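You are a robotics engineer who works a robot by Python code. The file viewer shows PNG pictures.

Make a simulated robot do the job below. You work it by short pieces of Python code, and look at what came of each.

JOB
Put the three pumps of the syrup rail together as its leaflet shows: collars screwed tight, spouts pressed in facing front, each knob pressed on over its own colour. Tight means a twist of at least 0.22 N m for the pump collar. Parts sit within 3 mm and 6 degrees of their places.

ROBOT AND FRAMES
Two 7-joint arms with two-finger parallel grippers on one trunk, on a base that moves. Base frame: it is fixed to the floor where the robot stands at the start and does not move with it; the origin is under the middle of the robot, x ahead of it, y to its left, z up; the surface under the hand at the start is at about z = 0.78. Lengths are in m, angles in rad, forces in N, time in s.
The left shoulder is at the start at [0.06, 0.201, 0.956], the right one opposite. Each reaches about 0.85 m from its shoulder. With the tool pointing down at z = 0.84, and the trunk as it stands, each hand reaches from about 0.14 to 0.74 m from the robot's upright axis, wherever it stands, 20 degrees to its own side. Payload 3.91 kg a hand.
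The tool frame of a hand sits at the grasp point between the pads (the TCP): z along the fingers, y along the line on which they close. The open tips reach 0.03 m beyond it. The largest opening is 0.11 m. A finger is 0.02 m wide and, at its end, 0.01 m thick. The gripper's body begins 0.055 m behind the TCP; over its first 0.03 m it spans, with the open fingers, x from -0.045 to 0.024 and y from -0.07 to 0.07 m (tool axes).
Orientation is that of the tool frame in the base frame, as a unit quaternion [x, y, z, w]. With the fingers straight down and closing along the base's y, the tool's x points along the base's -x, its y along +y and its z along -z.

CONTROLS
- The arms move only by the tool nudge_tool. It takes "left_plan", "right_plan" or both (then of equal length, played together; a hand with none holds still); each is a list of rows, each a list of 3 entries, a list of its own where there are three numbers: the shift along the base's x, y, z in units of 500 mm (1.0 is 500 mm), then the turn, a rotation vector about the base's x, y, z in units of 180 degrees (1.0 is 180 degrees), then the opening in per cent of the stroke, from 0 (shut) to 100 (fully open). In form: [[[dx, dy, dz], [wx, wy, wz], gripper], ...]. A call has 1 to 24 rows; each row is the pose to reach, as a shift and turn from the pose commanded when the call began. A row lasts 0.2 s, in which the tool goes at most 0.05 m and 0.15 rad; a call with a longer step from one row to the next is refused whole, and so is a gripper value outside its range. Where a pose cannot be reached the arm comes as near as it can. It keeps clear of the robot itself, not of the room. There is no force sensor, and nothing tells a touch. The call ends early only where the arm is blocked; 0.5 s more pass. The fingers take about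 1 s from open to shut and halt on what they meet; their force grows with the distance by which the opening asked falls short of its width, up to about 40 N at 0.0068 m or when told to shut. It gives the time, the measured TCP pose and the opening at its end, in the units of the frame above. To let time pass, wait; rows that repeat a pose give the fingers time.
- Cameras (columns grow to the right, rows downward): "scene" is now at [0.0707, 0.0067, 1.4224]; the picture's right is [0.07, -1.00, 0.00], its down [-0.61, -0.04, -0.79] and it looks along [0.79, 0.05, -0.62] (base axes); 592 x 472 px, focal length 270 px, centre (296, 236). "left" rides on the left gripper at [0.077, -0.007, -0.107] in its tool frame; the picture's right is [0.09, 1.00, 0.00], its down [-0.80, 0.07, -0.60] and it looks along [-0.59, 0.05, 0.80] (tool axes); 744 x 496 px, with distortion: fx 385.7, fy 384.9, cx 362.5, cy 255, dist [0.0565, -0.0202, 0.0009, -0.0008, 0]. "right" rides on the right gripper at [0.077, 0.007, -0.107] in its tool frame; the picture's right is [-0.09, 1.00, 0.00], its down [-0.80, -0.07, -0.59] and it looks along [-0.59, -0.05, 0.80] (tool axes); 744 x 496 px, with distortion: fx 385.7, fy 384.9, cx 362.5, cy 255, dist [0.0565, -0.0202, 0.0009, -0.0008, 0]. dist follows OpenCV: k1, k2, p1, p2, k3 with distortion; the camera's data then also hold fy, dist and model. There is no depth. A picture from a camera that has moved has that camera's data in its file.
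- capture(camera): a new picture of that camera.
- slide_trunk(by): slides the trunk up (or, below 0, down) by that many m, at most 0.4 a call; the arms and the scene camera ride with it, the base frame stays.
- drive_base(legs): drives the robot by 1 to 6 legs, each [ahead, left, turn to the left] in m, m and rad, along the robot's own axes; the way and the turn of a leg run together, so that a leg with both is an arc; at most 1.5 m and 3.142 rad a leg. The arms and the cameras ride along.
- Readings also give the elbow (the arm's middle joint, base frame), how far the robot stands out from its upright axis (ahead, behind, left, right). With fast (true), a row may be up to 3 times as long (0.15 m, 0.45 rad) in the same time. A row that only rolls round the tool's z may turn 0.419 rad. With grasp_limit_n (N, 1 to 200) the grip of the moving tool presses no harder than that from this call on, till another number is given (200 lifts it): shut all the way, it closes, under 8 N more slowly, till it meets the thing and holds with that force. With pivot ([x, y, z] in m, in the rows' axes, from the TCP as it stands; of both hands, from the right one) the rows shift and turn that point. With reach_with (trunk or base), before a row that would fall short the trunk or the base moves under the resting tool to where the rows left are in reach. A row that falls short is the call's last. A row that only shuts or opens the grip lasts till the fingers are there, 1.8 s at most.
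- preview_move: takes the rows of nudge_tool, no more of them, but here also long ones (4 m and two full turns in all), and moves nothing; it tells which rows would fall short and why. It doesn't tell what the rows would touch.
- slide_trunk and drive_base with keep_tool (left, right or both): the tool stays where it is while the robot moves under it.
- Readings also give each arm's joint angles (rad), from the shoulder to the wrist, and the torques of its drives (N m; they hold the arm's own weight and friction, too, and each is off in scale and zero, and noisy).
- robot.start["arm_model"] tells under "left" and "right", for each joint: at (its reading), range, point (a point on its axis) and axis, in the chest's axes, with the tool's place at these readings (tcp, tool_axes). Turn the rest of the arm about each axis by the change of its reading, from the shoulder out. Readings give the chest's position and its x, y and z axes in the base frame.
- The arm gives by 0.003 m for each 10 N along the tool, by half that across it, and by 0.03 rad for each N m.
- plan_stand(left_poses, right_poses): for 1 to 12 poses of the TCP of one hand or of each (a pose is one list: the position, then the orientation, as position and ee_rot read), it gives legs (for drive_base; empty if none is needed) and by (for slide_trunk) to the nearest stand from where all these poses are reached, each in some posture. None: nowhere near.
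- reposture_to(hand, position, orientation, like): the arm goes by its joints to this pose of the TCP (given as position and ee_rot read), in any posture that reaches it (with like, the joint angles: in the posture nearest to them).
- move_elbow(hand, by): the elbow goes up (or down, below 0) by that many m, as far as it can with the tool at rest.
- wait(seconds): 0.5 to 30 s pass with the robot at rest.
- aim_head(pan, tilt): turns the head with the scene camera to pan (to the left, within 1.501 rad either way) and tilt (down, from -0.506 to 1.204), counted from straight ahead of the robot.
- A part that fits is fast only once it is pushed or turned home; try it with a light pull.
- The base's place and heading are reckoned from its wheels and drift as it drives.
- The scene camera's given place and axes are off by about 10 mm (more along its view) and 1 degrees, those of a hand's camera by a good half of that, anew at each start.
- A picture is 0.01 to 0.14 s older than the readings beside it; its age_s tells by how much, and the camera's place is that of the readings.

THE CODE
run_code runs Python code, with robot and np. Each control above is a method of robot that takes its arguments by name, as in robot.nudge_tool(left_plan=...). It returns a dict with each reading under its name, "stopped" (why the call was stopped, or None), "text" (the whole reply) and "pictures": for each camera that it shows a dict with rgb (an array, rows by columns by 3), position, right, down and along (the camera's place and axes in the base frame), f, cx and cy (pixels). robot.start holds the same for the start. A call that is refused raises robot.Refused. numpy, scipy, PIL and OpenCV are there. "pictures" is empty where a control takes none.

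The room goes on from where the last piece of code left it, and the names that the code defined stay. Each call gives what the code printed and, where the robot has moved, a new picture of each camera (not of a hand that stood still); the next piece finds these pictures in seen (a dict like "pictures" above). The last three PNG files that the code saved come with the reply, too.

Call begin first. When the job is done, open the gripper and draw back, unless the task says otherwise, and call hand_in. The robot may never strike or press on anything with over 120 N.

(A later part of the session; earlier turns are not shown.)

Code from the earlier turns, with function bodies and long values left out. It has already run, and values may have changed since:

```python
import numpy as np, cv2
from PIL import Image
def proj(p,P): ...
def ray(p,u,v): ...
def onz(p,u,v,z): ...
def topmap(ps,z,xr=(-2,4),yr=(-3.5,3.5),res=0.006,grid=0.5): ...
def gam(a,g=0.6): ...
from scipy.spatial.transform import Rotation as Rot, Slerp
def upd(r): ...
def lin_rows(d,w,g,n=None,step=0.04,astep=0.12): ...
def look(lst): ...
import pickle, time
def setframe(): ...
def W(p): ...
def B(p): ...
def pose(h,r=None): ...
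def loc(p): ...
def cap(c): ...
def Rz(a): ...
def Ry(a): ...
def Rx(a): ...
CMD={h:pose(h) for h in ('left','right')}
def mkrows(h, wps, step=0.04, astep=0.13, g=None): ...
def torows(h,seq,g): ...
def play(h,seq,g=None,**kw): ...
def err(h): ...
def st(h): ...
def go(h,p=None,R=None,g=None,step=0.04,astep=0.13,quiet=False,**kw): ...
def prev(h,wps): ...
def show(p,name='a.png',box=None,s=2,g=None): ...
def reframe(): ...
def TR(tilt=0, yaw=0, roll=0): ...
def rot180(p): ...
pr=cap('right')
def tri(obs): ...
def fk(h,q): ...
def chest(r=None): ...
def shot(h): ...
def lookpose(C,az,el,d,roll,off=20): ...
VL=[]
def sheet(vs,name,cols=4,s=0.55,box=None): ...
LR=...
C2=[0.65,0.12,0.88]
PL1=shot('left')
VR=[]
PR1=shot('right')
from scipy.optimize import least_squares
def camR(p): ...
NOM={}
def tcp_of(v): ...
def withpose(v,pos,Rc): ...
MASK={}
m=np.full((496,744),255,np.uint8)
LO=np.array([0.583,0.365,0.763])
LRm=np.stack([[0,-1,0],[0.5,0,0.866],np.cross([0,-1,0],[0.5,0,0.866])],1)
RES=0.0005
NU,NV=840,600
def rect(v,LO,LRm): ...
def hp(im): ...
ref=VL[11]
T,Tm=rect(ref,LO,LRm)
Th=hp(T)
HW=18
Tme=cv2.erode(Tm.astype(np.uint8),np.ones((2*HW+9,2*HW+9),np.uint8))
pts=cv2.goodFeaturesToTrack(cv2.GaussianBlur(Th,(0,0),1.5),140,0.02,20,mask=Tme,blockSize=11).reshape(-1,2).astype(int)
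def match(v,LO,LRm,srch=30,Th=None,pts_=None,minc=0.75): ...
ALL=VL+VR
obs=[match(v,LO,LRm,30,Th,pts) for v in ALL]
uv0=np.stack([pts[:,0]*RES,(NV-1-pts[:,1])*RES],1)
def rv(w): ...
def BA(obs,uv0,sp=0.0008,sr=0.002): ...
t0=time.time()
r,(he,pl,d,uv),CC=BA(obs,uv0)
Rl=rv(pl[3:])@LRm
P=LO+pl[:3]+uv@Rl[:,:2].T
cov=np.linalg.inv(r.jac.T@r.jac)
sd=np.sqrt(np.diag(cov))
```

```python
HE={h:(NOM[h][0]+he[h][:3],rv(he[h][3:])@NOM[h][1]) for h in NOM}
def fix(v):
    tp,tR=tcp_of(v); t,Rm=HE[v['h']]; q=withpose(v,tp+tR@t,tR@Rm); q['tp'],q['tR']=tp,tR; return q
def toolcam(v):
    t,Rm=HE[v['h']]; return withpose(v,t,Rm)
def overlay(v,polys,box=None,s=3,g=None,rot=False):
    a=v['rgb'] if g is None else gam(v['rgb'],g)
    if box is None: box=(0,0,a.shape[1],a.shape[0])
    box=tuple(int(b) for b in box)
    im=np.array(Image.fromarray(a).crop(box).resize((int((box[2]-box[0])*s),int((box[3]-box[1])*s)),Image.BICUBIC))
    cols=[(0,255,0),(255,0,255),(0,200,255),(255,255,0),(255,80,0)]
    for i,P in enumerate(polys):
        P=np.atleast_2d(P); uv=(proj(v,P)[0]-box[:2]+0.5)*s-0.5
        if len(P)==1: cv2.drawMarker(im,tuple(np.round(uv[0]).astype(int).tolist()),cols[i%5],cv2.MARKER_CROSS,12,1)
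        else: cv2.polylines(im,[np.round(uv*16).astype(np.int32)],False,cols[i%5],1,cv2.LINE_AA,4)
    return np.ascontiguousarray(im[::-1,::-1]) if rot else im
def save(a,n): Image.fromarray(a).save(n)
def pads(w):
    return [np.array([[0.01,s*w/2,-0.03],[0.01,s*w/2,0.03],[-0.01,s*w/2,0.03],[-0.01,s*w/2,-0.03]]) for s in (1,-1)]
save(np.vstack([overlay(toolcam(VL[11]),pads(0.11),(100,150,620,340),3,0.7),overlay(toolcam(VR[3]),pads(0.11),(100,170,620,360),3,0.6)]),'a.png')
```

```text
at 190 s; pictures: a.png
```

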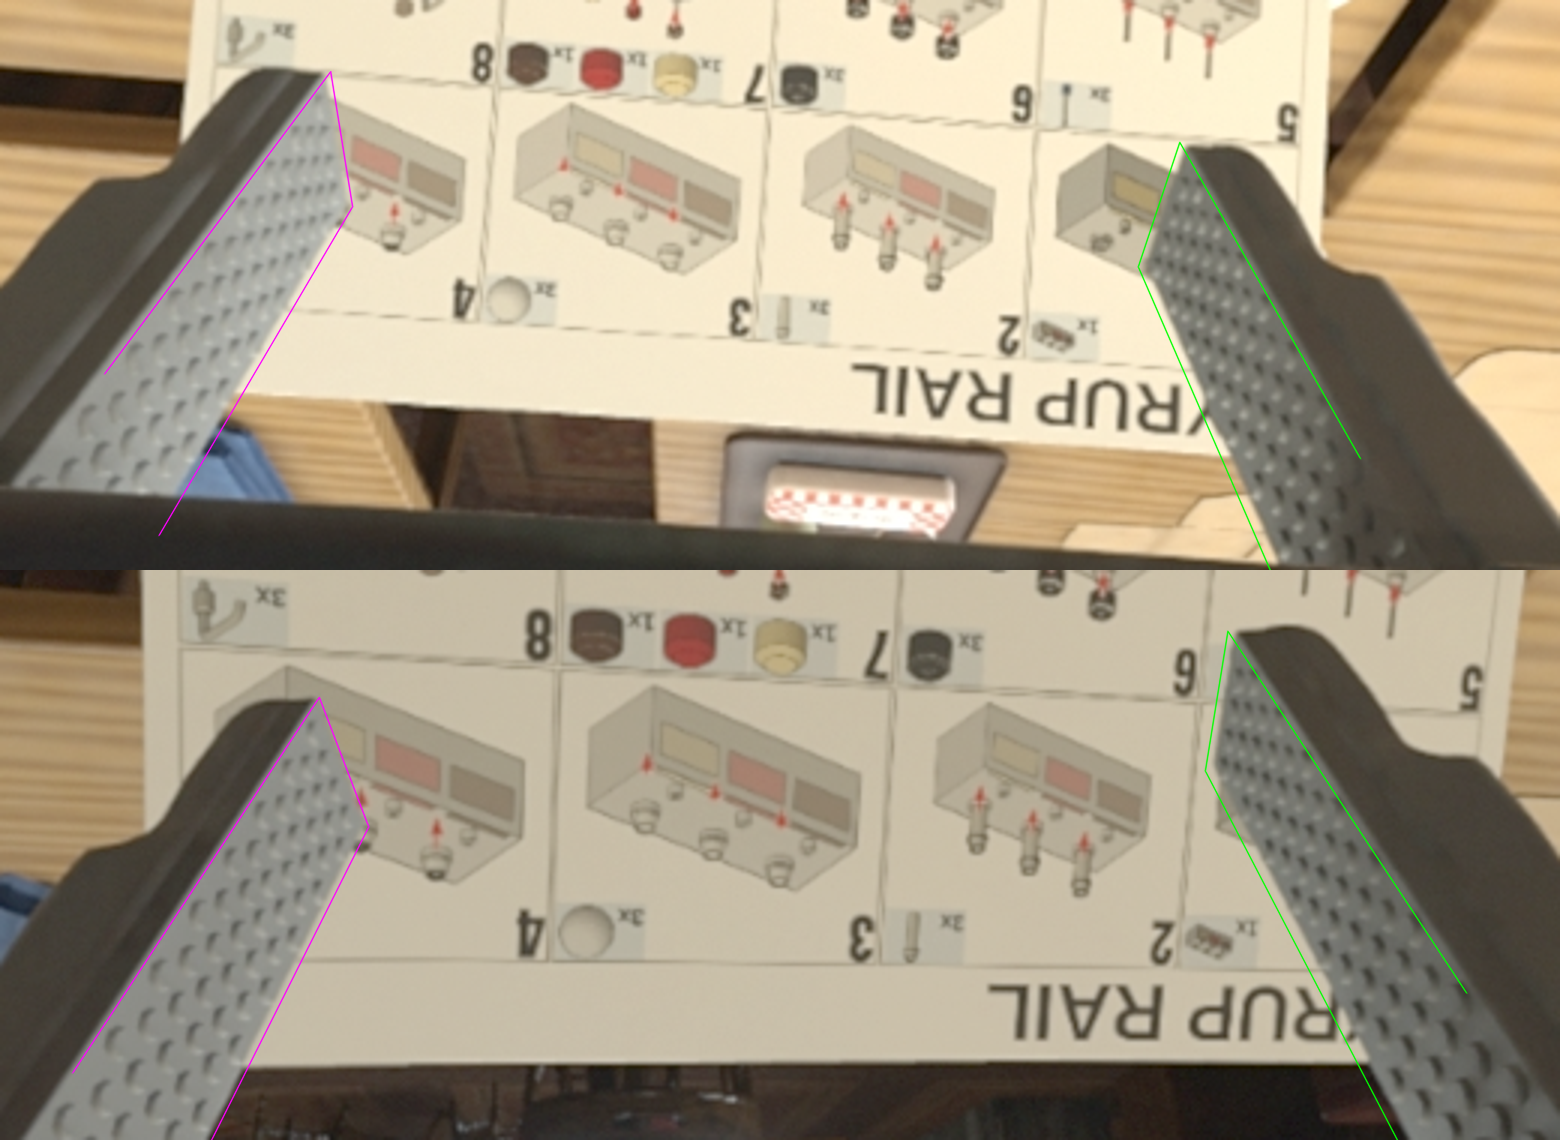

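```python
def snap(h): return fix(shot(h))
SV=[]
for p,R in [([0.33,0.40,1.06],TR(0)),([0.30,0.27,1.03],TR(0)),([0.33,0.10,1.04],TR(0)),([0.40,-0.05,1.03],TR(0)),([0.42,-0.10,1.03],TR(0,0,-60)),([0.45,0.08,1.03],TR(0,0,-90)),([0.44,0.25,1.03],TR(0,0,-90)),([0.42,0.43,1.04],TR(0,0,-90))]:
    go('left',p,R); SV.append(snap('left'))
sheet(SV[:4],'a.png',cols=2,s=1.1,box=(0,0,744,345)); sheet(SV[4:],'b.png',cols=2,s=1.1,box=(0,0,744,345))
```

```text
left p [0.3288 0.3988 1.0611] err mm [-1.2 -1.2  1.1] deg [ 0.1 -0.1 -0.3] w 0.1104 q [-0.478, 0.099, -1.0, 1.976, -0.274, 0.951, -0.372] tq [-1.86, -2.57, 1.58, -5.96, 0.06, 0.04, -0.05]
left p [0.2983 0.269  1.0309] err mm [-1.7 -1.   0.9] deg [ 0.2 -0.1 -0.1] w 0.1104 q [-0.705, 0.044, -0.812, 2.292, -0.442, 0.829, 0.195] tq [-1.64, -1.17, 1.49, -5.19, 0.02, -0.12, -0.02]
left p [0.3323 0.0995 1.0401] err mm [ 2.3 -0.5  0.1] deg [ 0.2  0.  -0.1] w 0.1104 q [-0.998, 0.389, -0.609, 2.133, -0.141, 0.831, 0.51] tq [-2.26, -5.78, 1.03, -5.28, 0.05, -0.15, -0.07]
left p [ 0.3993 -0.0502  1.0317] err mm [-0.7 -0.2  1.7] deg [ 0.1 -0.1 -0.3] w 0.1104 q [-1.005, 0.794, -0.456, 1.667, 0.047, 0.948, 0.606] tq [-3.9, -12.04, -0.23, -5.64, -0.04, -0.08, -0.03]
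left p [ 0.4198 -0.0993  1.0304] err mm [-0.2  0.7  0.4] deg [-0.1 -0.1 -0.3] w 0.1104 q [-0.852, 0.88, -0.183, 1.473, -0.138, 1.03, -0.248] tq [-4.57, -13.1, 1.0, -6.5, -0.02, 0.04, -0.03]
left p [0.4499 0.0807 1.0333] err mm [-0.1  0.7  3.3] deg [-0.   0.2 -0.4] w 0.1104 q [-0.463, 0.607, -0.113, 1.724, -0.318, 0.969, -1.011] tq [-4.67, -10.79, 1.4, -5.98, -0.11, 0.07, 0.08]
left p [0.4385 0.2495 1.031 ] err mm [-1.5 -0.5  1. ] deg [ 0.1  0.3 -0.4] w 0.1104 q [-0.133, 0.405, -0.18, 1.834, -0.353, 0.932, -1.393] tq [-4.43, -9.57, 2.02, -5.35, -0.15, -0.14, 0.05]
left p [0.4192 0.4301 1.0428] err mm [-0.8  0.1  2.8] deg [-0.1  0.3 -0.4] w 0.1104 q [0.222, 0.342, -0.281, 1.658, -0.258, 1.009, -1.932] tq [-4.13, -11.08, 1.26, -5.54, -0.15, -0.15, 0.02]
at 203 s; pictures: scene, left, a.png, b.png
```

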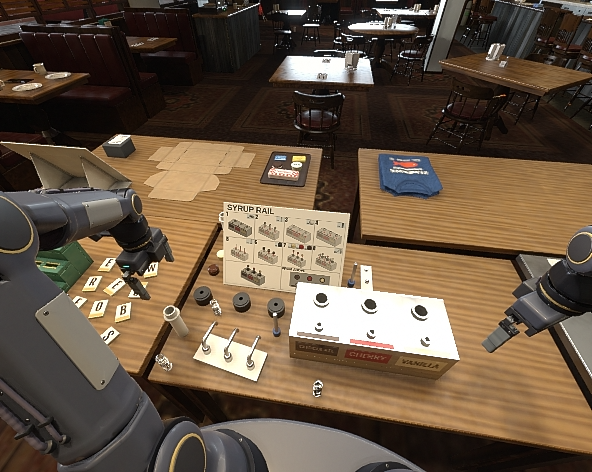

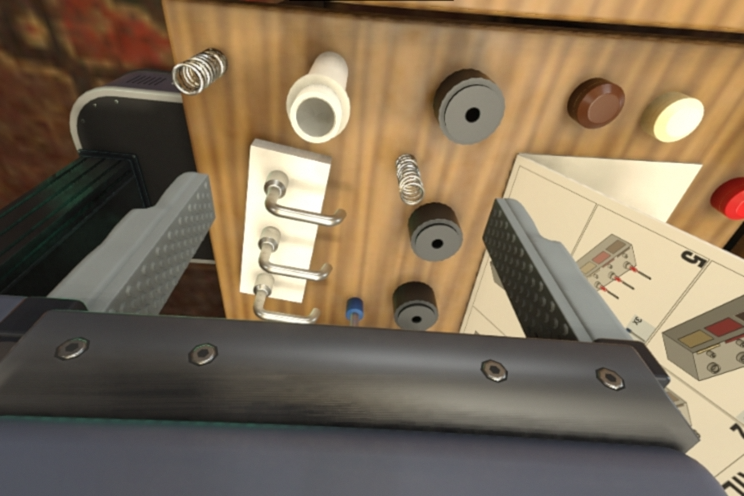

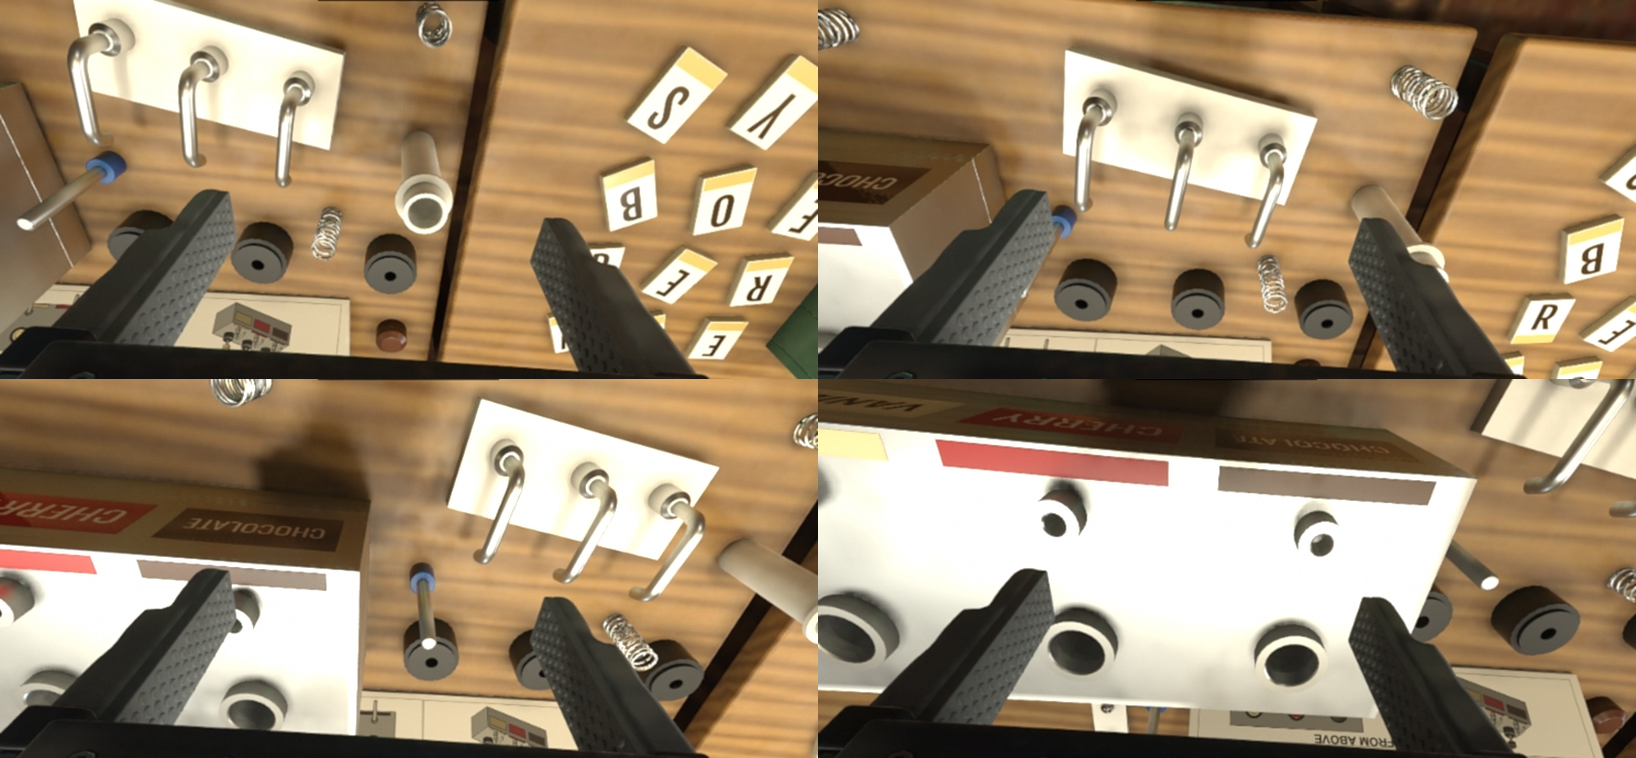

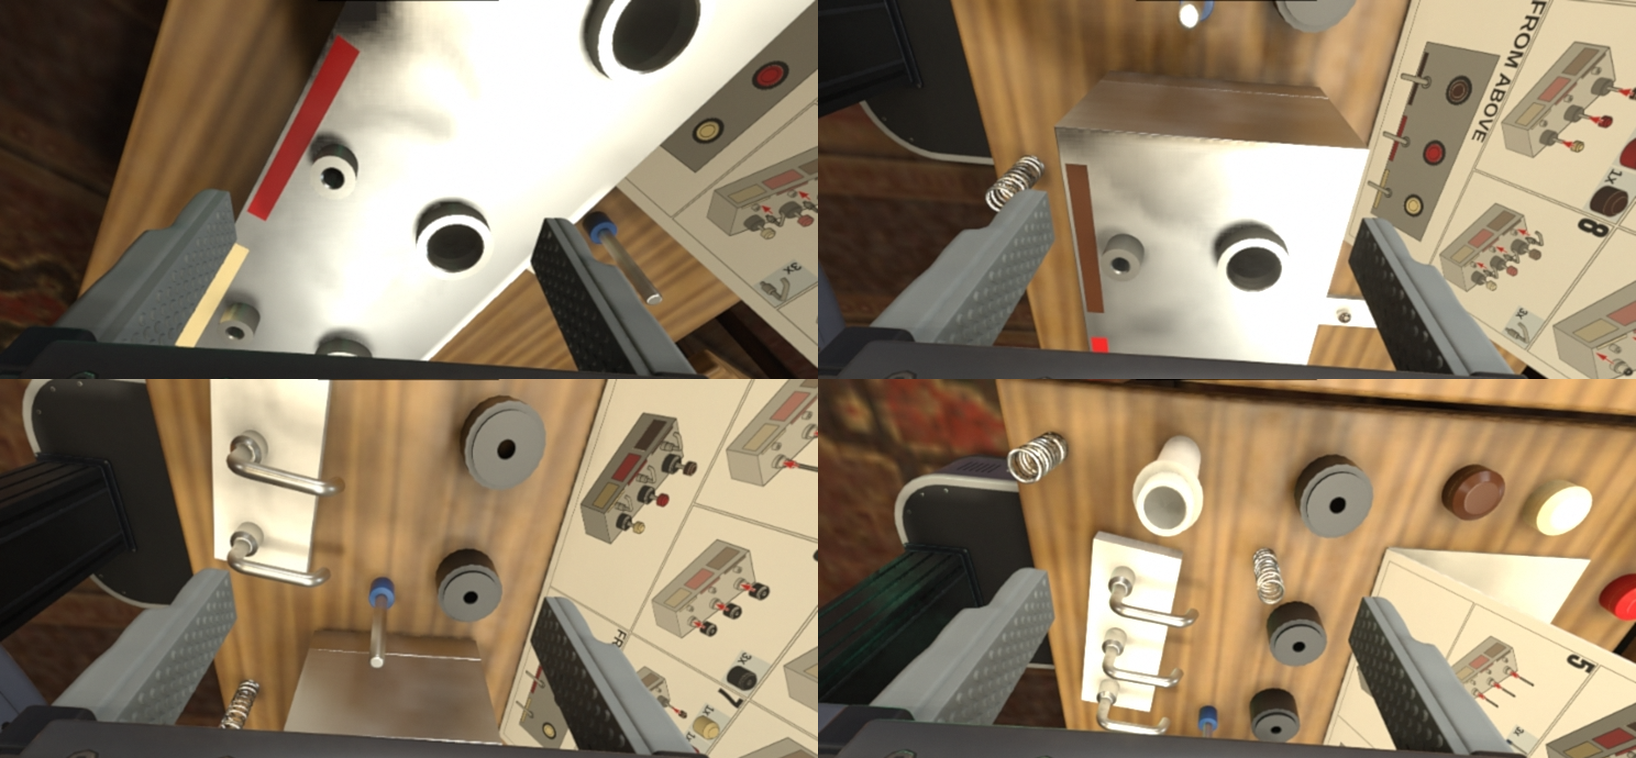

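```python
LO2=LO+pl[:3]; LR2=rv(pl[3:])@LRm
for c,v in zip(CC,ALL): c['tp'],c['tR']=c['position']-camR(c)@HE[c['h']][1].T@HE[c['h']][0],camR(c)@HE[c['h']][1].T
stack=[]
for c in CC:
    im,mk=rect(c,LO2,LR2); mk=cv2.erode(mk.astype(np.uint8),np.ones((21,21),np.uint8))>0
    H=hp(im); H[~mk]=np.nan; stack.append(H)
TT=np.nan_to_num(np.nanmedian(np.array(stack),0)).astype(np.float32)
mk=np.zeros((NV,NU),np.uint8); mk[HW+2:-HW-14,HW+12:-HW-14]=1
PTS=cv2.goodFeaturesToTrack(cv2.GaussianBlur(TT,(0,0),1.5),170,0.02,18,mask=mk,blockSize=11).reshape(-1,2).astype(int)
P3=LO2+PTS[:,0:1]*RES*LR2[:,0]+(NV-1-PTS[:,1:2])*RES*LR2[:,1]
def localize(v,srch=14,sp=0.0006,sr=0.001,verbose=True,occl=None):
    o=match(v,LO2,LR2,srch,TT,PTS,0.8)
    if len(o)<8:
        if verbose: print('few',len(o))
        return v
    Rc=camR(v); tp=v['tp']
    def mk_(x):
        dR=rv(x[3:]); q=withpose(v,tp+x[:3]+dR@(v['position']-tp),dR@Rc); q['tp']=tp+x[:3]; q['tR']=dR@v['tR']; return q
    def f(x):
        e=(proj(mk_(x),P3[o[:,0].astype(int)])[0]-o[:,1:])/0.25
        nr=np.linalg.norm(e,axis=1,keepdims=True)+1e-9
        return np.concatenate([(e/nr*np.sqrt(4*np.log1p(nr**2/4))).ravel(),x[:3]/sp,x[3:]/sr])
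    x=np.zeros(6)
    x=least_squares(lambda x:np.concatenate([((proj(mk_(x),P3[o[:,0].astype(int)])[0]-o[:,1:])/0.25).ravel(),x[:3]/sp,x[3:]/sr]),x,x_scale=0.001,loss='soft_l1').x
    x=least_squares(f,x,x_scale=0.001).x; q=mk_(x); q['n']=len(o)
    if verbose: print('loc n',len(o),'d mm',(x[:3]*1000).round(2),'deg',np.degrees(x[3:]).round(2),'res',np.median(np.linalg.norm(proj(q,P3[o[:,0].astype(int)])[0]-o[:,1:],axis=1)).round(2))
    return q
SV=[localize(v) for v in SV]; PR1=localize(fix(PR1)); PL1=localize(fix(PL1))
def circ(c,r,n=60,ax=None):
    a=np.linspace(0,2*np.pi,n+1)
    if ax is None: e1,e2=np.array([1.,0,0]),np.array([0,1.,0])
    else:
        ax=np.asarray(ax,float)/np.linalg.norm(ax); e1=np.cross([0,1,0.01],ax); e1/=np.linalg.norm(e1); e2=np.cross(ax,e1)
    return np.asarray(c)+r*(np.cos(a)[:,None]*e1+np.sin(a)[:,None]*e2)
from scipy.ndimage import map_coordinates
def chan(v,kind='gray'):
    a=v['rgb'].astype(np.float32)
    if kind=='gray': g=a.mean(2)
    elif kind=='blue': g=a[...,2]
    elif kind=='br': g=(a[...,2]-a[...,0])
    elif kind=='sat': g=255*(a[...,2]+1)/(a[...,0]+1)
    return cv2.GaussianBlur(g,(0,0),0.6)
def edges(v,P,N,k=3,pol=0,kind='gray',thr=6,usemask=True):
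    # P 3D points, N 3D outward directions ; returns idx, pixel, normal
    g=chan(v,kind); a=proj(v,P)[0]; b=proj(v,P+N*1e-4)[0]
    T=np.cross(N,P-v['position'])
    n=b-a; n/=np.linalg.norm(n,axis=1,keepdims=True)
    if len(P)>3:
        t=np.gradient(a,axis=0); t/=np.linalg.norm(t,axis=1,keepdims=True)+1e-12; n2=np.stack([t[:,1],-t[:,0]],1); n=n2*np.sign((n2*n).sum(1))[:,None]
    s=np.arange(-k-1,k+1.01,0.25); xy=a[:,None]+s[None,:,None]*n[:,None]
    I=map_coordinates(g,[xy[...,1],xy[...,0]],order=1,mode='nearest'); G=I[:,4:]-I[:,:-4]; sc=s[2:-2]
    G=np.abs(G) if pol==0 else G*pol
    j=G.argmax(1); ar=np.arange(len(P)); jj=np.clip(j,2,G.shape[1]-3)
    den=G[ar,jj-2]-2*G[ar,jj]+G[ar,jj+2]; off=np.clip(0.5*(G[ar,jj-2]-G[ar,jj+2])/np.where(abs(den)<1e-6,-1e-6,den),-1,1)*0.5
    px=a+(sc[jj]+off)[:,None]*n
    h,w=g.shape; ok=(j==jj)&(G[ar,j]>thr)&(px[:,0]>2)&(px[:,0]<w-3)&(px[:,1]>3)&(px[:,1]<h-3)
    if usemask: ok&=MASK[v['h']][np.clip(px[:,1].astype(int),0,h-1),np.clip(px[:,0].astype(int),0,w-1)]>0
    return np.where(ok)[0],px[ok],n[ok]
def fitcirc(views,c,r,pol=0,kind='gray',ks=(5,3,2),fixz=False,fixr=False,arc=None,thr=6,usemask=True,verbose=True):
    x=np.array([*c,r],float); free=[0,1]+([] if fixz else [2])+([] if fixr else [3])
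    U=circ([0,0,0],1,72)[:-1]
    for k in ks:
        E=[]
        for v in views:
            if proj(v,x[:3])[1]<0.02: continue
            i,px,n=edges(v,x[:3]+x[3]*U,U,k,pol,kind,thr,usemask)
            if arc is not None and len(i):
                d=x[:2]-v['position'][:2]; d/=np.linalg.norm(d); m=(U[i,:2]@d)*arc[0]>arc[1]; i,px,n=i[m],px[m],n[m]
            if len(i)>8: E.append((v,i,px,n))
        def f(y,sep=False):
            z=x.copy(); z[free]=y
            o=[((proj(v,z[:3]+z[3]*U[i])[0]-px)*n).sum(1) for v,i,px,n in E]
            return o if sep else np.concatenate(o)
        x[free]=least_squares(f,x[free],loss='cauchy',f_scale=0.5,x_scale=0.001).x
    if verbose: print('c',x[:3].round(4),'dia mm',round(x[3]*2000,2),[(len(e),round(float(np.median(abs(e))),2)) for e in f(x[free],True)])
    return x
def crops(views,polys,c,half=0.04,size=320,g=None):
    out=[]
    for v in views:
        uv,z=proj(v,c); hw=half*v['f']/max(z,1e-3)
        if z<0.02 or not(0<uv[0]<744 and 0<uv[1]<400): continue
        b=[int(uv[0]-hw),int(uv[1]-hw)]; b+=[b[0]+int(2*hw),b[1]+int(2*hw)]
        im=overlay(v,polys,b,size/(b[2]-b[0])+1e-9,g); out.append(cv2.resize(im,(size,size)))
    return out
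h1,_=tri([(SV[3],(1291-818)/1.1,(661-379)/1.1),(SV[5],(1254-818)/1.1,264/1.1),(PR1,(1082-818)/.55,(530-440)/.55)]); print(h1,_)
h2,_=tri([(SV[3],(1081-818)/1.1,(647-379)/1.1),(SV[4],454/1.1,243/1.1),(PR1,(987-818)/.55,(505-440)/.55)]); print(h2,_)
RV=SV+[PR1]+CC
H1=fitcirc([SV[2],SV[3],SV[4],SV[5],PR1,CC[9]],h1,0.015,pol=1)
H2=fitcirc([SV[3],SV[4],PR1],h2,0.015,pol=1)
H3=fitcirc([SV[3],PR1],2*H2[:3]-H1[:3],0.015,pol=1)
ims=[]
for H in (H1,H2,H3): ims+=crops([SV[2],SV[3],SV[4],SV[5],PR1,CC[9]],[circ(H[:3],H[3])],H[:3],0.03)
sheet(ims,'a.png',cols=5,s=1)
```

```text
few 5
few 0
few 5
few 5
few 5
loc n 43 d mm [ 0.39 -0.4   0.54] deg [-0.05 -0.05  0.01] res 0.05
loc n 37 d mm [-0.48 -0.41 -0.04] deg [-0.06 -0.01 -0.03] res 0.11
loc n 10 d mm [-0.3   0.45  0.08] deg [0.01 0.01 0.01] res 0.08
loc n 47 d mm [-0.15 -0.13 -0.55] deg [-0.03  0.04 -0.01] res 0.08
loc n 15 d mm [0.13 0.27 0.21] deg [-0.   -0.01  0.01] res 0.06
[0.4834 0.0085 0.9166] [[-1.3, -0.6], [0.3, -0.0], [1.2, 0.4]]
[ 0.4847 -0.1269  0.9146] [[-1.9, -1.0], [0.0, -0.8], [0.9, 1.8]]
c [0.4826 0.0086 0.9234] dia mm 34.11 [(43, 0.6), (72, 0.38), (46, 0.88), (72, 0.12), (72, 0.09), (66, 0.32)]
c [ 0.4837 -0.1261  0.9241] dia mm 33.94 [(55, 0.28), (72, 0.39), (72, 0.15)]
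c [ 0.4862 -0.2615  0.9224] dia mm 34.37 [(46, 0.08), (68, 0.09)]
at 203 s; pictures: a.png
```

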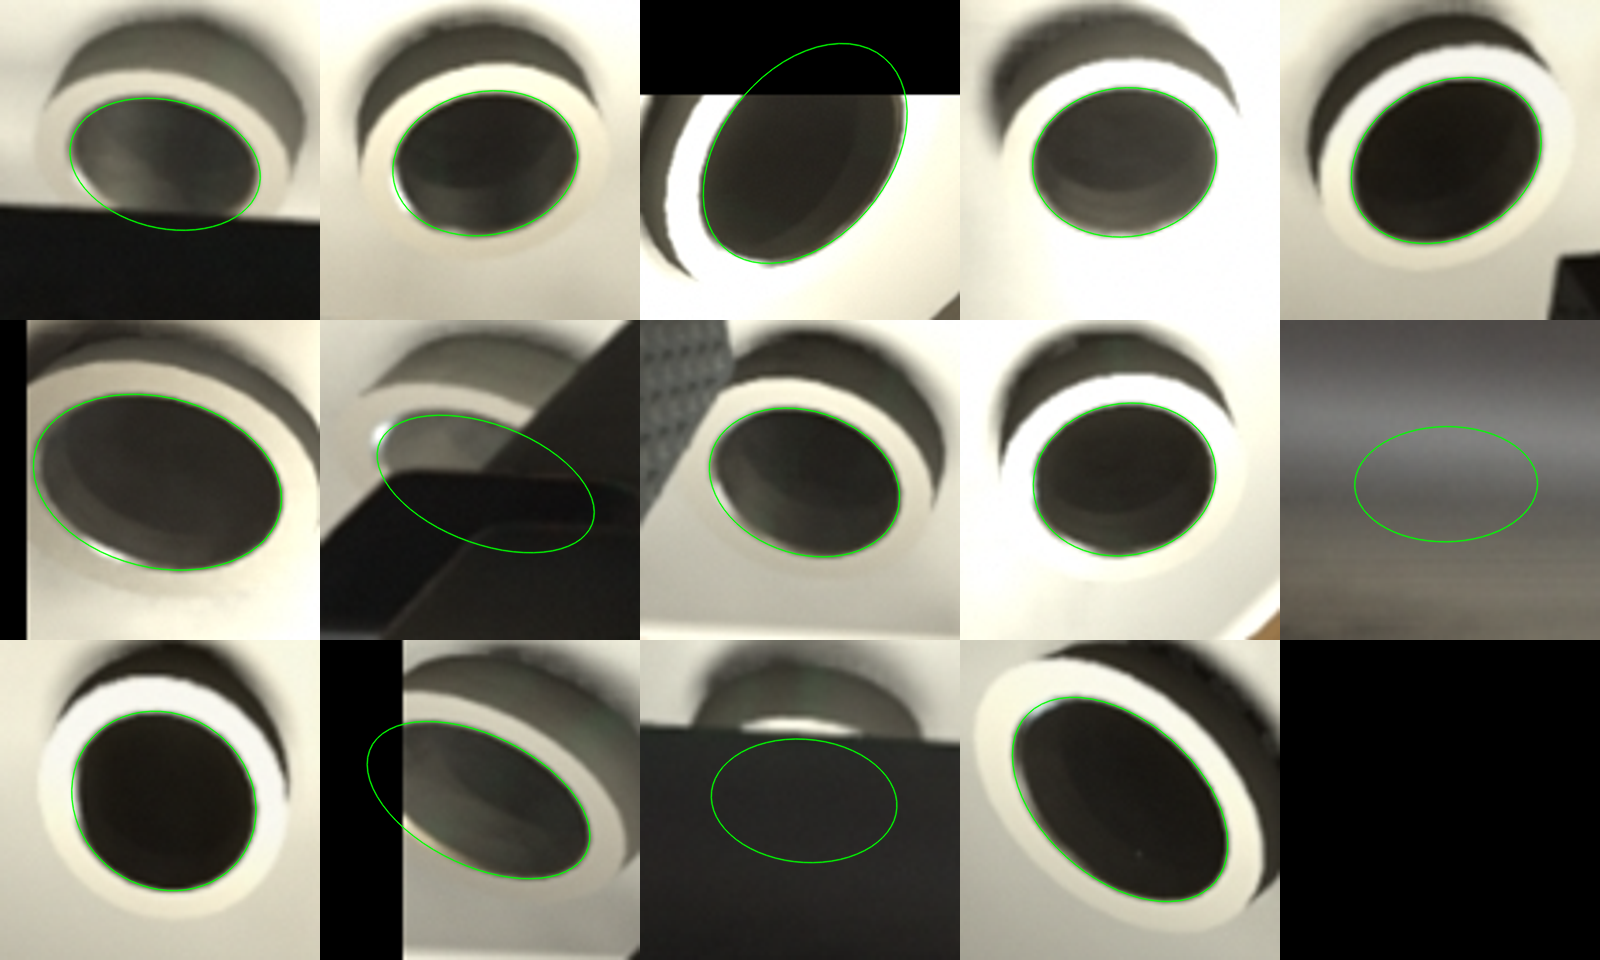

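```python
b1,_=tri([(SV[0],424/1.1,212/1.1),(SV[7],316,117),(PL1,293,136)]); print(b1,_)
B1=fitcirc([SV[0],SV[7],PL1],b1,0.012,pol=1)
def cylsil(v,c,r,z0,z1,n=30,ax=np.array([0,0,1.])):
    c=np.asarray(c,float); d=c-v['position']; d=d-ax*(d@ax); L=np.linalg.norm(d); d/=L; s=np.cross(ax,d); out=[]
    for sg in (1,-1):
        N=sg*s*np.sqrt(1-(r/L)**2)-d*r/L
        out.append((c+r*N+np.linspace(z0,z1,n)[:,None]*ax,np.tile(N,(n,1))))
    return out
def fitcyl(views,xy,r,z0,z1,pol=0,kind='gray',ks=(5,3,2),fixr=False,thr=4,usemask=True,verbose=True):
    x=np.array([*xy,r],float); free=[0,1] if fixr else [0,1,2]
    for k in ks:
        E=[]
        for v in views:
            for s,(P,N) in enumerate(cylsil(v,[x[0],x[1],0],x[2],z0,z1)):
                i,px,n=edges(v,P,N,k,pol,kind,thr,usemask)
                if len(i)>4: E.append((v,s,i,px,n))
        def f(y,sep=False):
            z=x.copy(); z[free]=y
            o=[((proj(v,cylsil(v,[z[0],z[1],0],z[2],z0,z1)[s][0][i])[0]-px)*n).sum(1) for v,s,i,px,n in E]
            return o if sep else np.concatenate(o)
        x[free]=least_squares(f,x[free],loss='cauchy',f_scale=0.5,x_scale=0.001).x
    if verbose: print('xy',x[:2].round(4),'dia',round(x[2]*2000,2),[(len(e),round(float(np.median(abs(e))),2)) for e in f(x[free],True)])
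    return x
print(fitcyl([SV[0],SV[7],PL1,SV[1],SV[2]],B1[:2],0.015,0.77,0.83,pol=-1,kind='blue'))
ims=crops([SV[0],SV[7],PL1,SV[1],SV[2]],[circ(B1[:3],B1[3]),circ(B1[:3],0.016),circ([*B1[:2],0.762],0.016),circ([*B1[:2],B1[2]-0.016],0.0215)],B1[:3]-[0,0,0.04],0.06,520)
sheet(ims,'a.png',cols=3,s=1)
```

```text
[0.3916 0.4274 0.895 ] [[-0.3, 1.2], [0.1, -0.4], [-0.0, -1.2]]
c [0.3912 0.4277 0.897 ] dia mm 24.41 [(72, 0.51), (72, 0.28), (72, 0.17)]
code29:7: RuntimeWarning: invalid value encountered in sqrt
  N=sg*s*np.sqrt(1-(r/L)**2)-d*r/L
xy [0.3907 0.4279] dia 32.61 [(30, 0.08), (29, 0.09), (27, 0.17), (30, 0.97), (30, 0.22), (30, 0.44), (6, 0.41), (25, 0.08), (30, 0.07)]
[0.3907 0.4279 0.0163]
at 203 s; pictures: a.png
```

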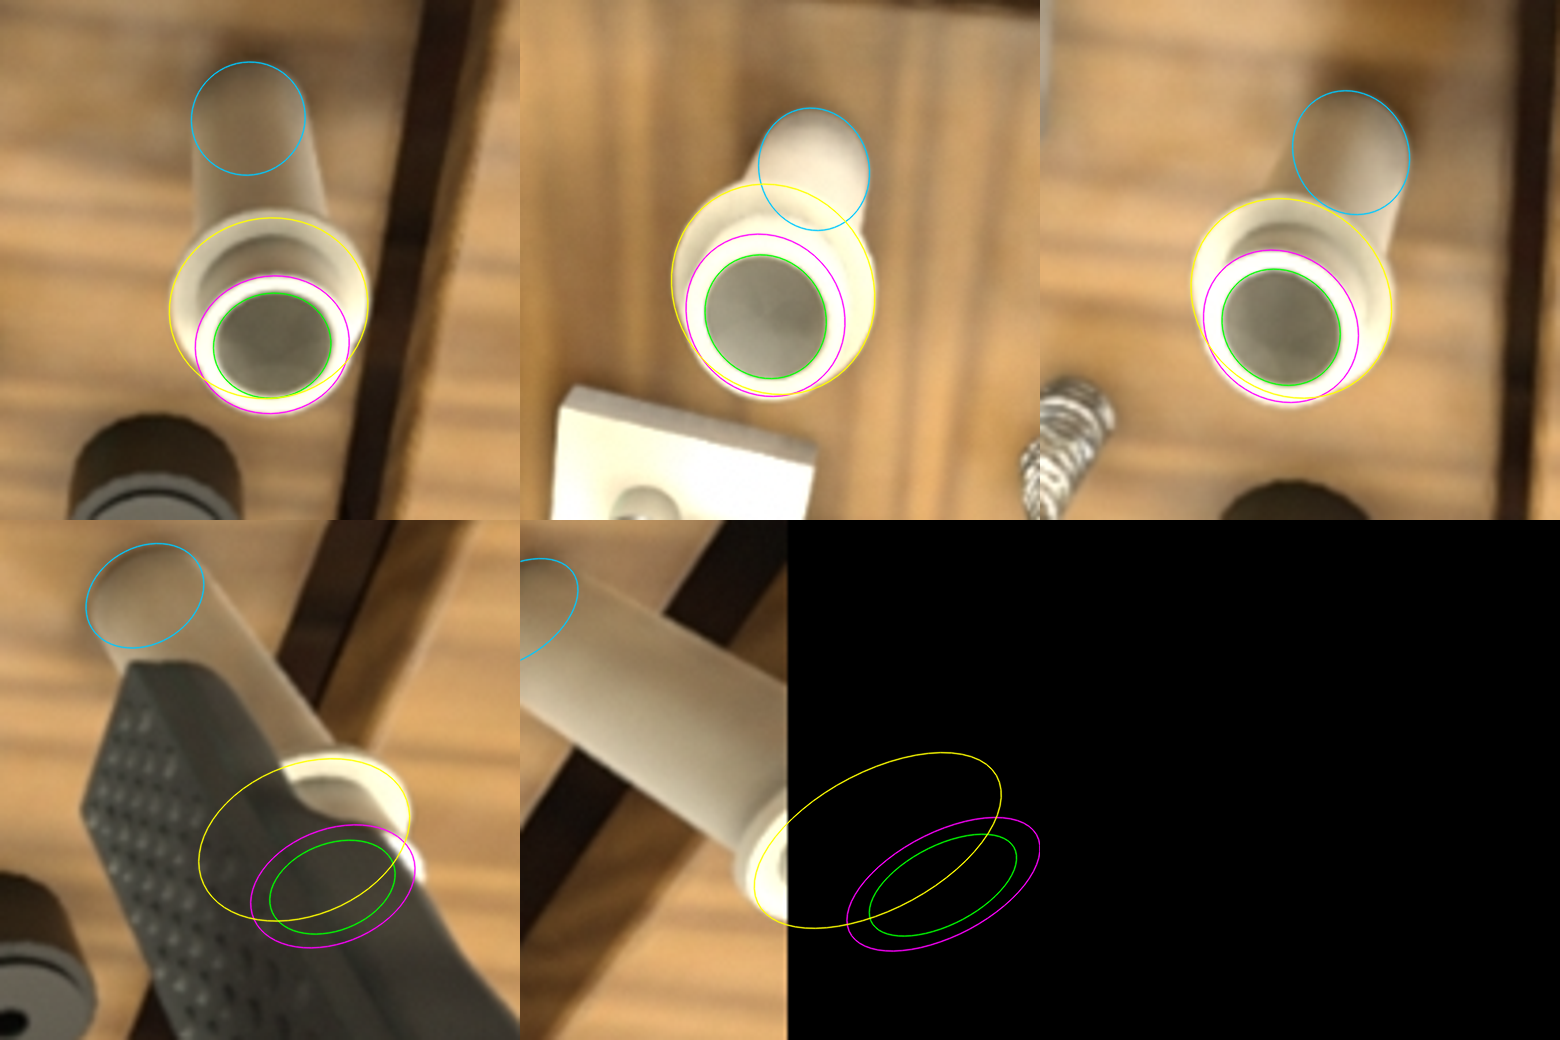

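```python
def sp_(i,x,y):
    j=i%4; return (SV[i],(x-818*(j%2))/1.1,(y-379*(j//2))/1.1)
def T_(name,obs):
    X,res=tri(obs); print(name,X.round(4),res); return X
c1=T_('collar L',[sp_(0,390,276),sp_(1,1327,324),sp_(7,1337,505),(PL1,294,208)])
c2=T_('collar M',[sp_(0,258,265),sp_(1,1198,313),sp_(6,507,449),sp_(7,1299,646)])
c3=T_('collar R',[sp_(1,1081,304),sp_(2,431,662),sp_(6,470,597),sp_(7,1276,730)])
COL=[fitcirc(SV+[PL1],c,0.0055,pol=1,ks=(3,2,2)) for c in (c1,c2,c3)]
pa=T_('piston A top',[sp_(0,25,223),sp_(2,429,643),sp_(3,1490,582),sp_(6,377,662)])
pb=T_('piston B top',[sp_(4,654,298),(CC[8],38/.55,(452-384)/.55)])
kb=T_('brown',[sp_(7,1475,498),(PL1,306,270),sp_(0,392,341)])
kc=T_('cream',[sp_(7,1566,510),(PL1,300,307)])
s1=T_('spring1 top',[sp_(0,436,31),sp_(1,1438,102),sp_(7,1027,464)])
s2=T_('spring2 top',[sp_(0,323,249),sp_(1,1273,303),sp_(7,1271,591)])
s3=T_('spring3 top',[sp_(5,1001,196),sp_(1,822,35)])
so1=T_('socket1',[sp_(3,1321,545),sp_(5,1121,265)])
so2=T_('socket2',[sp_(3,1054,524),sp_(4,333,179)])
ims=crops(SV+[PL1],[circ(COL[0][:3],COL[0][3]),circ(COL[0][:3],0.0225),circ(COL[0][:3]-[0,0,0.004],0.0265),circ([*COL[0][:2],0.762],0.0265)],COL[0][:3]-[0,0,0.015],0.045,400)
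sheet(ims,'a.png',cols=4,s=1)
sheet([CC[8],CC[11],CC[12],CC[15],CC[18],PR1],'b.png',cols=2,s=1.1,box=(0,0,744,345))
```

```text
collar L [0.5184 0.4116 0.8025] [[0.4, 1.1], [-0.1, -0.3], [0.2, -0.4], [-0.5, -0.7]]
collar M [0.5162 0.2729 0.801 ] [[0.0, 0.7], [-0.8, -0.2], [-0.3, -1.2], [-0.1, -0.1]]
collar R [0.5131 0.1529 0.801 ] [[-0.7, -0.6], [0.4, 0.7], [0.4, 0.1], [-0.2, -0.3]]
c [0.5188 0.4111 0.8018] dia mm 12.17 [(72, 0.5), (72, 0.47), (72, 0.1), (72, 0.15), (72, 0.12)]
c [0.516  0.2723 0.8018] dia mm 12.33 [(72, 0.66), (72, 0.51), (72, 0.39), (72, 0.19), (72, 0.12)]
c [0.513  0.153  0.8018] dia mm 12.09 [(72, 0.51), (72, 0.39), (69, 0.4), (72, 0.11), (72, 0.14), (72, 0.11)]
piston A top [0.434 0.135 0.882] [[0.1, 1.2], [-0.1, 0.2], [-0.5, -0.6], [-0.9, -0.5]]
piston B top [ 0.6579 -0.0929  0.8803] [[-0.0, -0.4], [-0.3, 0.2]]
brown [0.6334 0.4223 0.7841] [[0.6, -2.8], [-1.7, -0.6], [0.2, 1.0]]
cream [0.7143 0.415  0.7811] [[0.1, 0.2], [0.1, -0.1]]
spring1 top [0.2875 0.4264 0.8256] [[-0.3, 0.0], [-0.7, 0.6], [-0.9, -0.8]]
spring2 top [0.4741 0.344  0.8265] [[-0.4, 0.9], [0.3, -0.8], [-0.1, -0.1]]
spring3 top [ 0.2852 -0.0018  0.8072] [[4.4, -12.5], [-22.9, -5.2]]
socket1 [0.4012 0.0076 0.9268] [[0.1, -0.1], [0.1, 0.1]]
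socket2 [ 0.4022 -0.1272  0.9275] [[-1.0, 0.4], [0.2, -1.1]]
at 203 s; pictures: a.png, b.png
```

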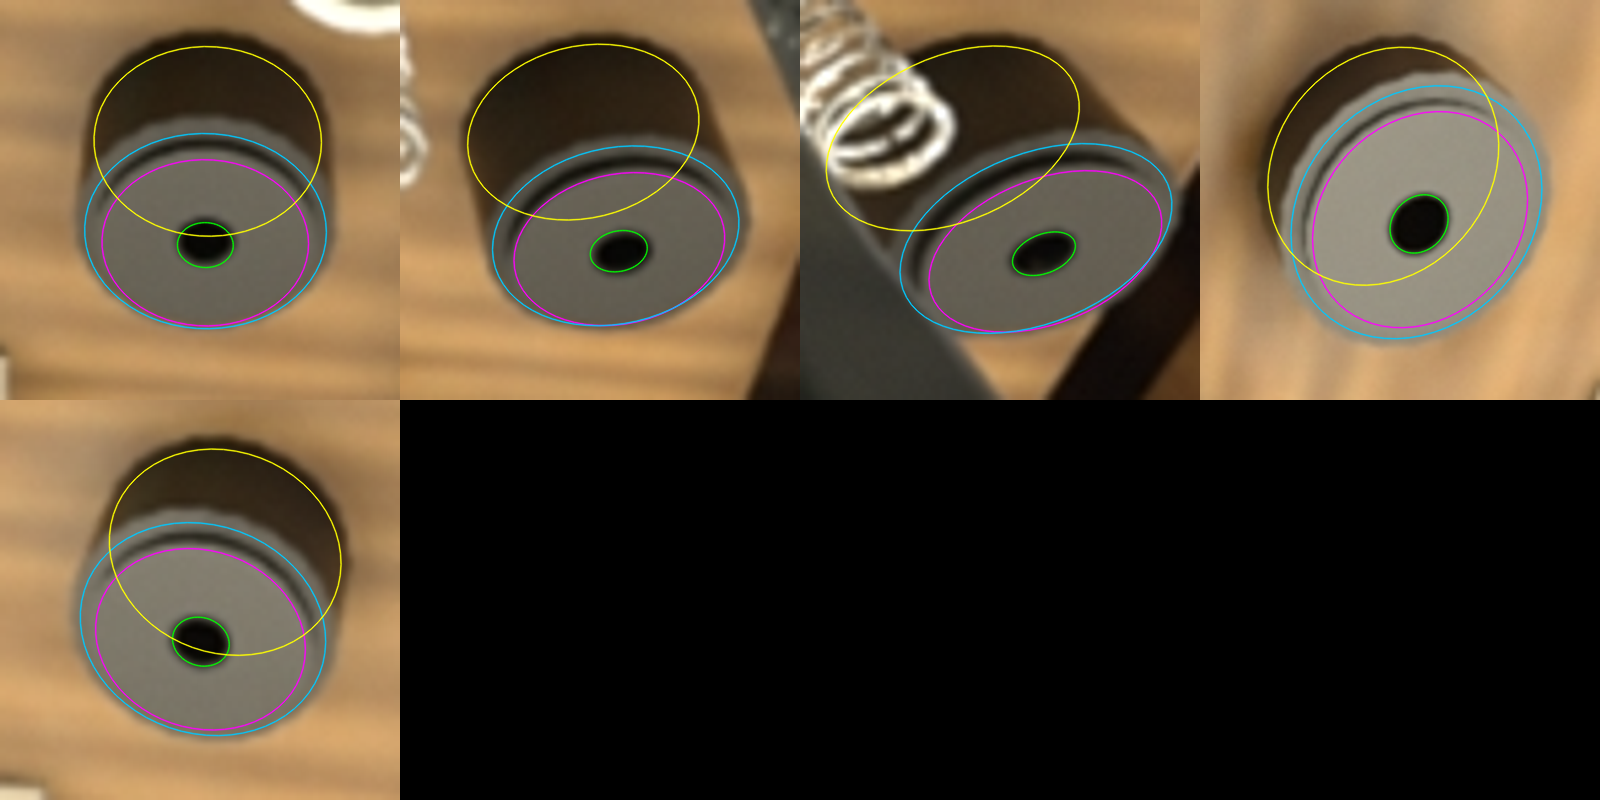

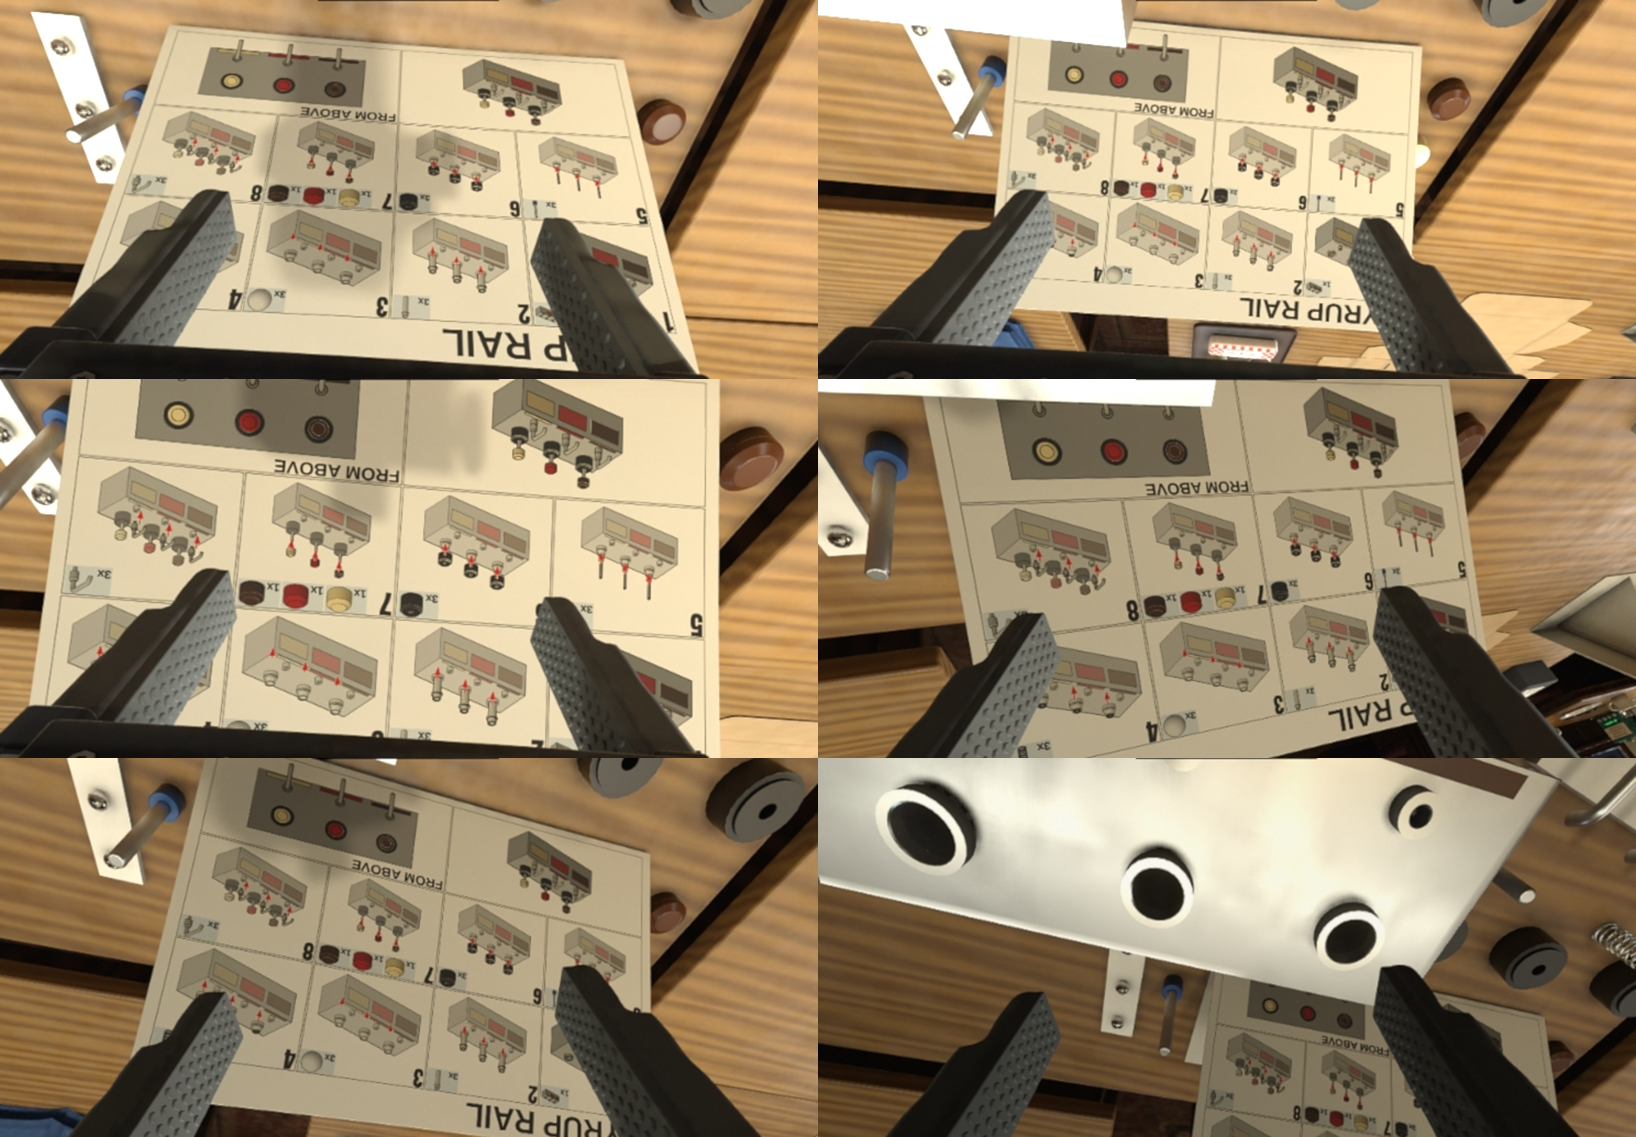

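```python
pr['h']='right'; prf=fix(pr)
def ony(p,u,v,y):
    d=ray(p,u,v); return p['position']+d*(y-p['position'][1])/d[1]
for nm,(u,v) in dict(apex_top=(333,325),apex_bot=(333,277)).items():
    print(nm,[ony(prf,u,v,y).round(3) for y in (-0.06,-0.03,0,0.03)])
for nm,(u,v) in dict(corner_top=(455,303),corner_bot=(450,221)).items():
    print(nm,[ony(prf,u,v,y).round(3) for y in (-0.24,-0.22,-0.2)])
print('column',[ony(prf,472,200,y).round(3) for y in (-0.08,0,0.08)])
print('spring3',[ony(prf,265,232,y).round(3) for y in (-0.02,0,0.02)],[ony(prf,265,183,y).round(3) for y in (-0.02,0,0.02)])
print('table edge',onz(prf,326,30,0.762),onz(prf,290,200,0.762), onz(SV[7],190,145,0.762),onz(SV[1],(1476-818)/1.1,32/1.1,0.762))
print('spring3 top',onz(SV[5],(1001-818)/1.1,196/1.1,0.826))
upd(robot.aim_head(pan=0,tilt=1.2))
ps=cap('scene'); Image.fromarray(topmap([ps],0.945,xr=(-0.1,0.4),yr=(-0.4,0.4),res=0.0008,grid=0.05)).save('a.png')
```

```text
apex_top [array([ 0.207, -0.06 ,  0.966]), array([ 0.201, -0.03 ,  0.964]), array([0.194, 0.   , 0.963]), array([0.188, 0.03 , 0.961])]
apex_bot [array([ 0.205, -0.06 ,  0.906]), array([ 0.199, -0.03 ,  0.9  ]), array([0.192, 0.   , 0.895]), array([0.186, 0.03 , 0.889])]
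corner_top [array([ 0.138, -0.24 ,  0.961]), array([ 0.127, -0.22 ,  0.959]), array([ 0.115, -0.2  ,  0.957])]
corner_bot [array([ 0.134, -0.24 ,  0.887]), array([ 0.123, -0.22 ,  0.88 ]), array([ 0.111, -0.2  ,  0.873])]
column [array([ 0.002, -0.08 ,  0.797]), array([-0.052,  0.   ,  0.763]), array([-0.106,  0.08 ,  0.728])]
spring3 [array([ 0.288, -0.02 ,  0.836]), array([0.287, 0.   , 0.83 ]), array([0.286, 0.02 , 0.824])] [array([ 0.288, -0.02 ,  0.765]), array([0.287, 0.   , 0.756]), array([0.286, 0.02 , 0.748])]
table edge [ 0.2547 -0.2968  0.762 ] [0.2471 0.0461 0.762 ] [0.2504 0.3444 0.762 ] [0.2502 0.4672 0.762 ]
spring3 top [ 0.2882 -0.005   0.826 ]
at 205 s; pictures: scene, a.png
```

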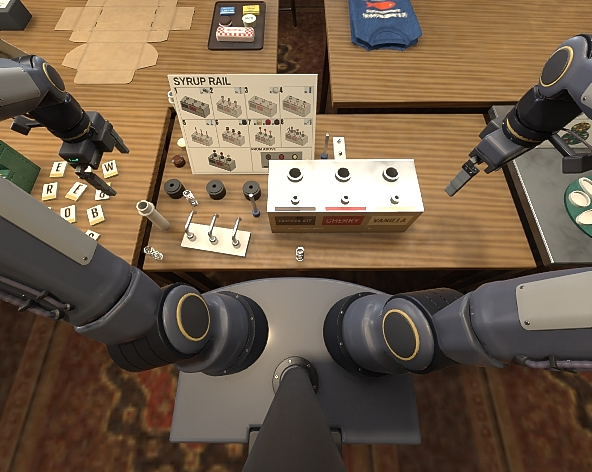

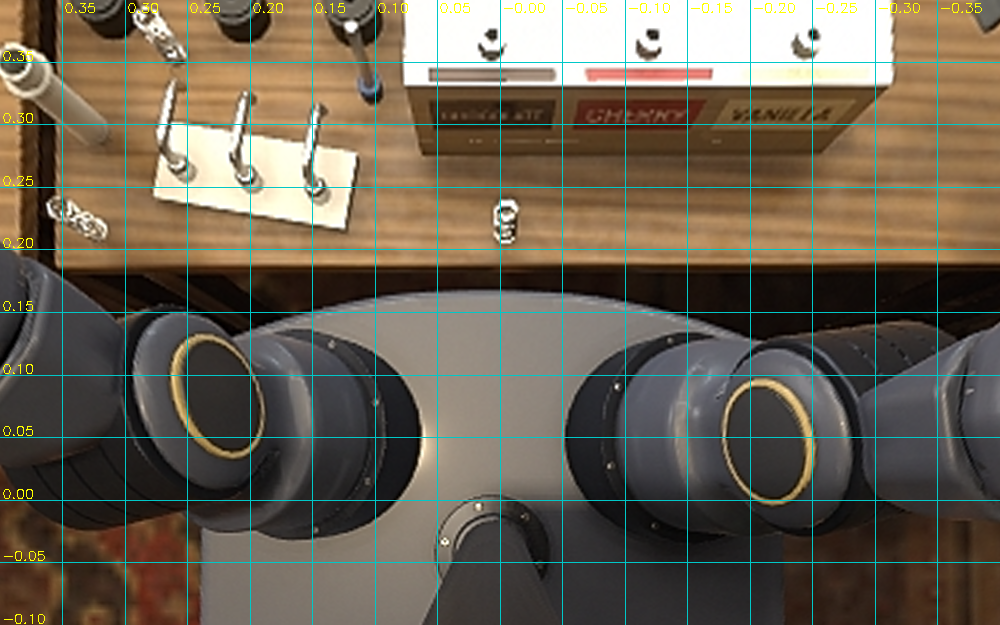

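```python
ZT=0.762
def G(mm): return float(np.clip(mm/110.*100,0,100))
def hold(h,n=2,g=None,**kw): return play(h,[CMD[h]]*n,g,**kw)
upd(robot.aim_head(pan=0.2,tilt=0.95))
go('left',[0.391,0.428,0.98],TR(0),g=G(60))
va=localize(snap('left'))
go('left',[0.391,0.428,0.94],TR(0)); hold('left'); st('left')
vb=localize(snap('left'))
print(vb['tp'])
for v in (va,vb): fitcirc([v],B1[:3],0.0122,pol=1,fixz=True,usemask=False)
sheet([overlay(v,[circ(B1[:3],B1[3]),circ(B1[:3],0.0162),circ([*B1[:2],ZT],0.0162)],(220,30,520,330),2.6) for v in (va,vb)],'a.png',cols=2,s=1)
```

```text
left p [0.3904 0.4279 0.9812] err mm [-0.6 -0.1  1.2] deg [ 0.1  0.4 -0.1] w 0.0597 q [0.035, 0.438, -0.616, 1.81, -0.066, 0.773, -0.539] tq [-4.09, -10.41, 0.46, -4.89, -0.03, -0.11, -0.01]
few 0
left p [0.3894 0.4285 0.9417] err mm [-1.6  0.5  1.7] deg [ 0.1  0.2 -0.3] w 0.0597 q [0.108, 0.525, -0.578, 1.829, -0.023, 0.66, -0.579] tq [-4.36, -11.08, -0.09, -4.23, -0.11, -0.07, 0.0]
left p [0.3897 0.4286 0.9414] err mm [-1.3  0.6  1.4] deg [ 0.1  0.2 -0.4] w 0.0597 q [0.108, 0.527, -0.576, 1.827, -0.023, 0.66, -0.581] tq [-4.03, -11.36, 0.25, -4.44, -0.1, -0.01, 0.03]
few 0
[0.391  0.428  0.9411]
c [0.3916 0.4283 0.897 ] dia mm 24.73 [(70, 0.09)]
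c [0.3924 0.4278 0.897 ] dia mm 24.73 [(53, 0.09)]
at 210 s; pictures: scene, left, a.png
```

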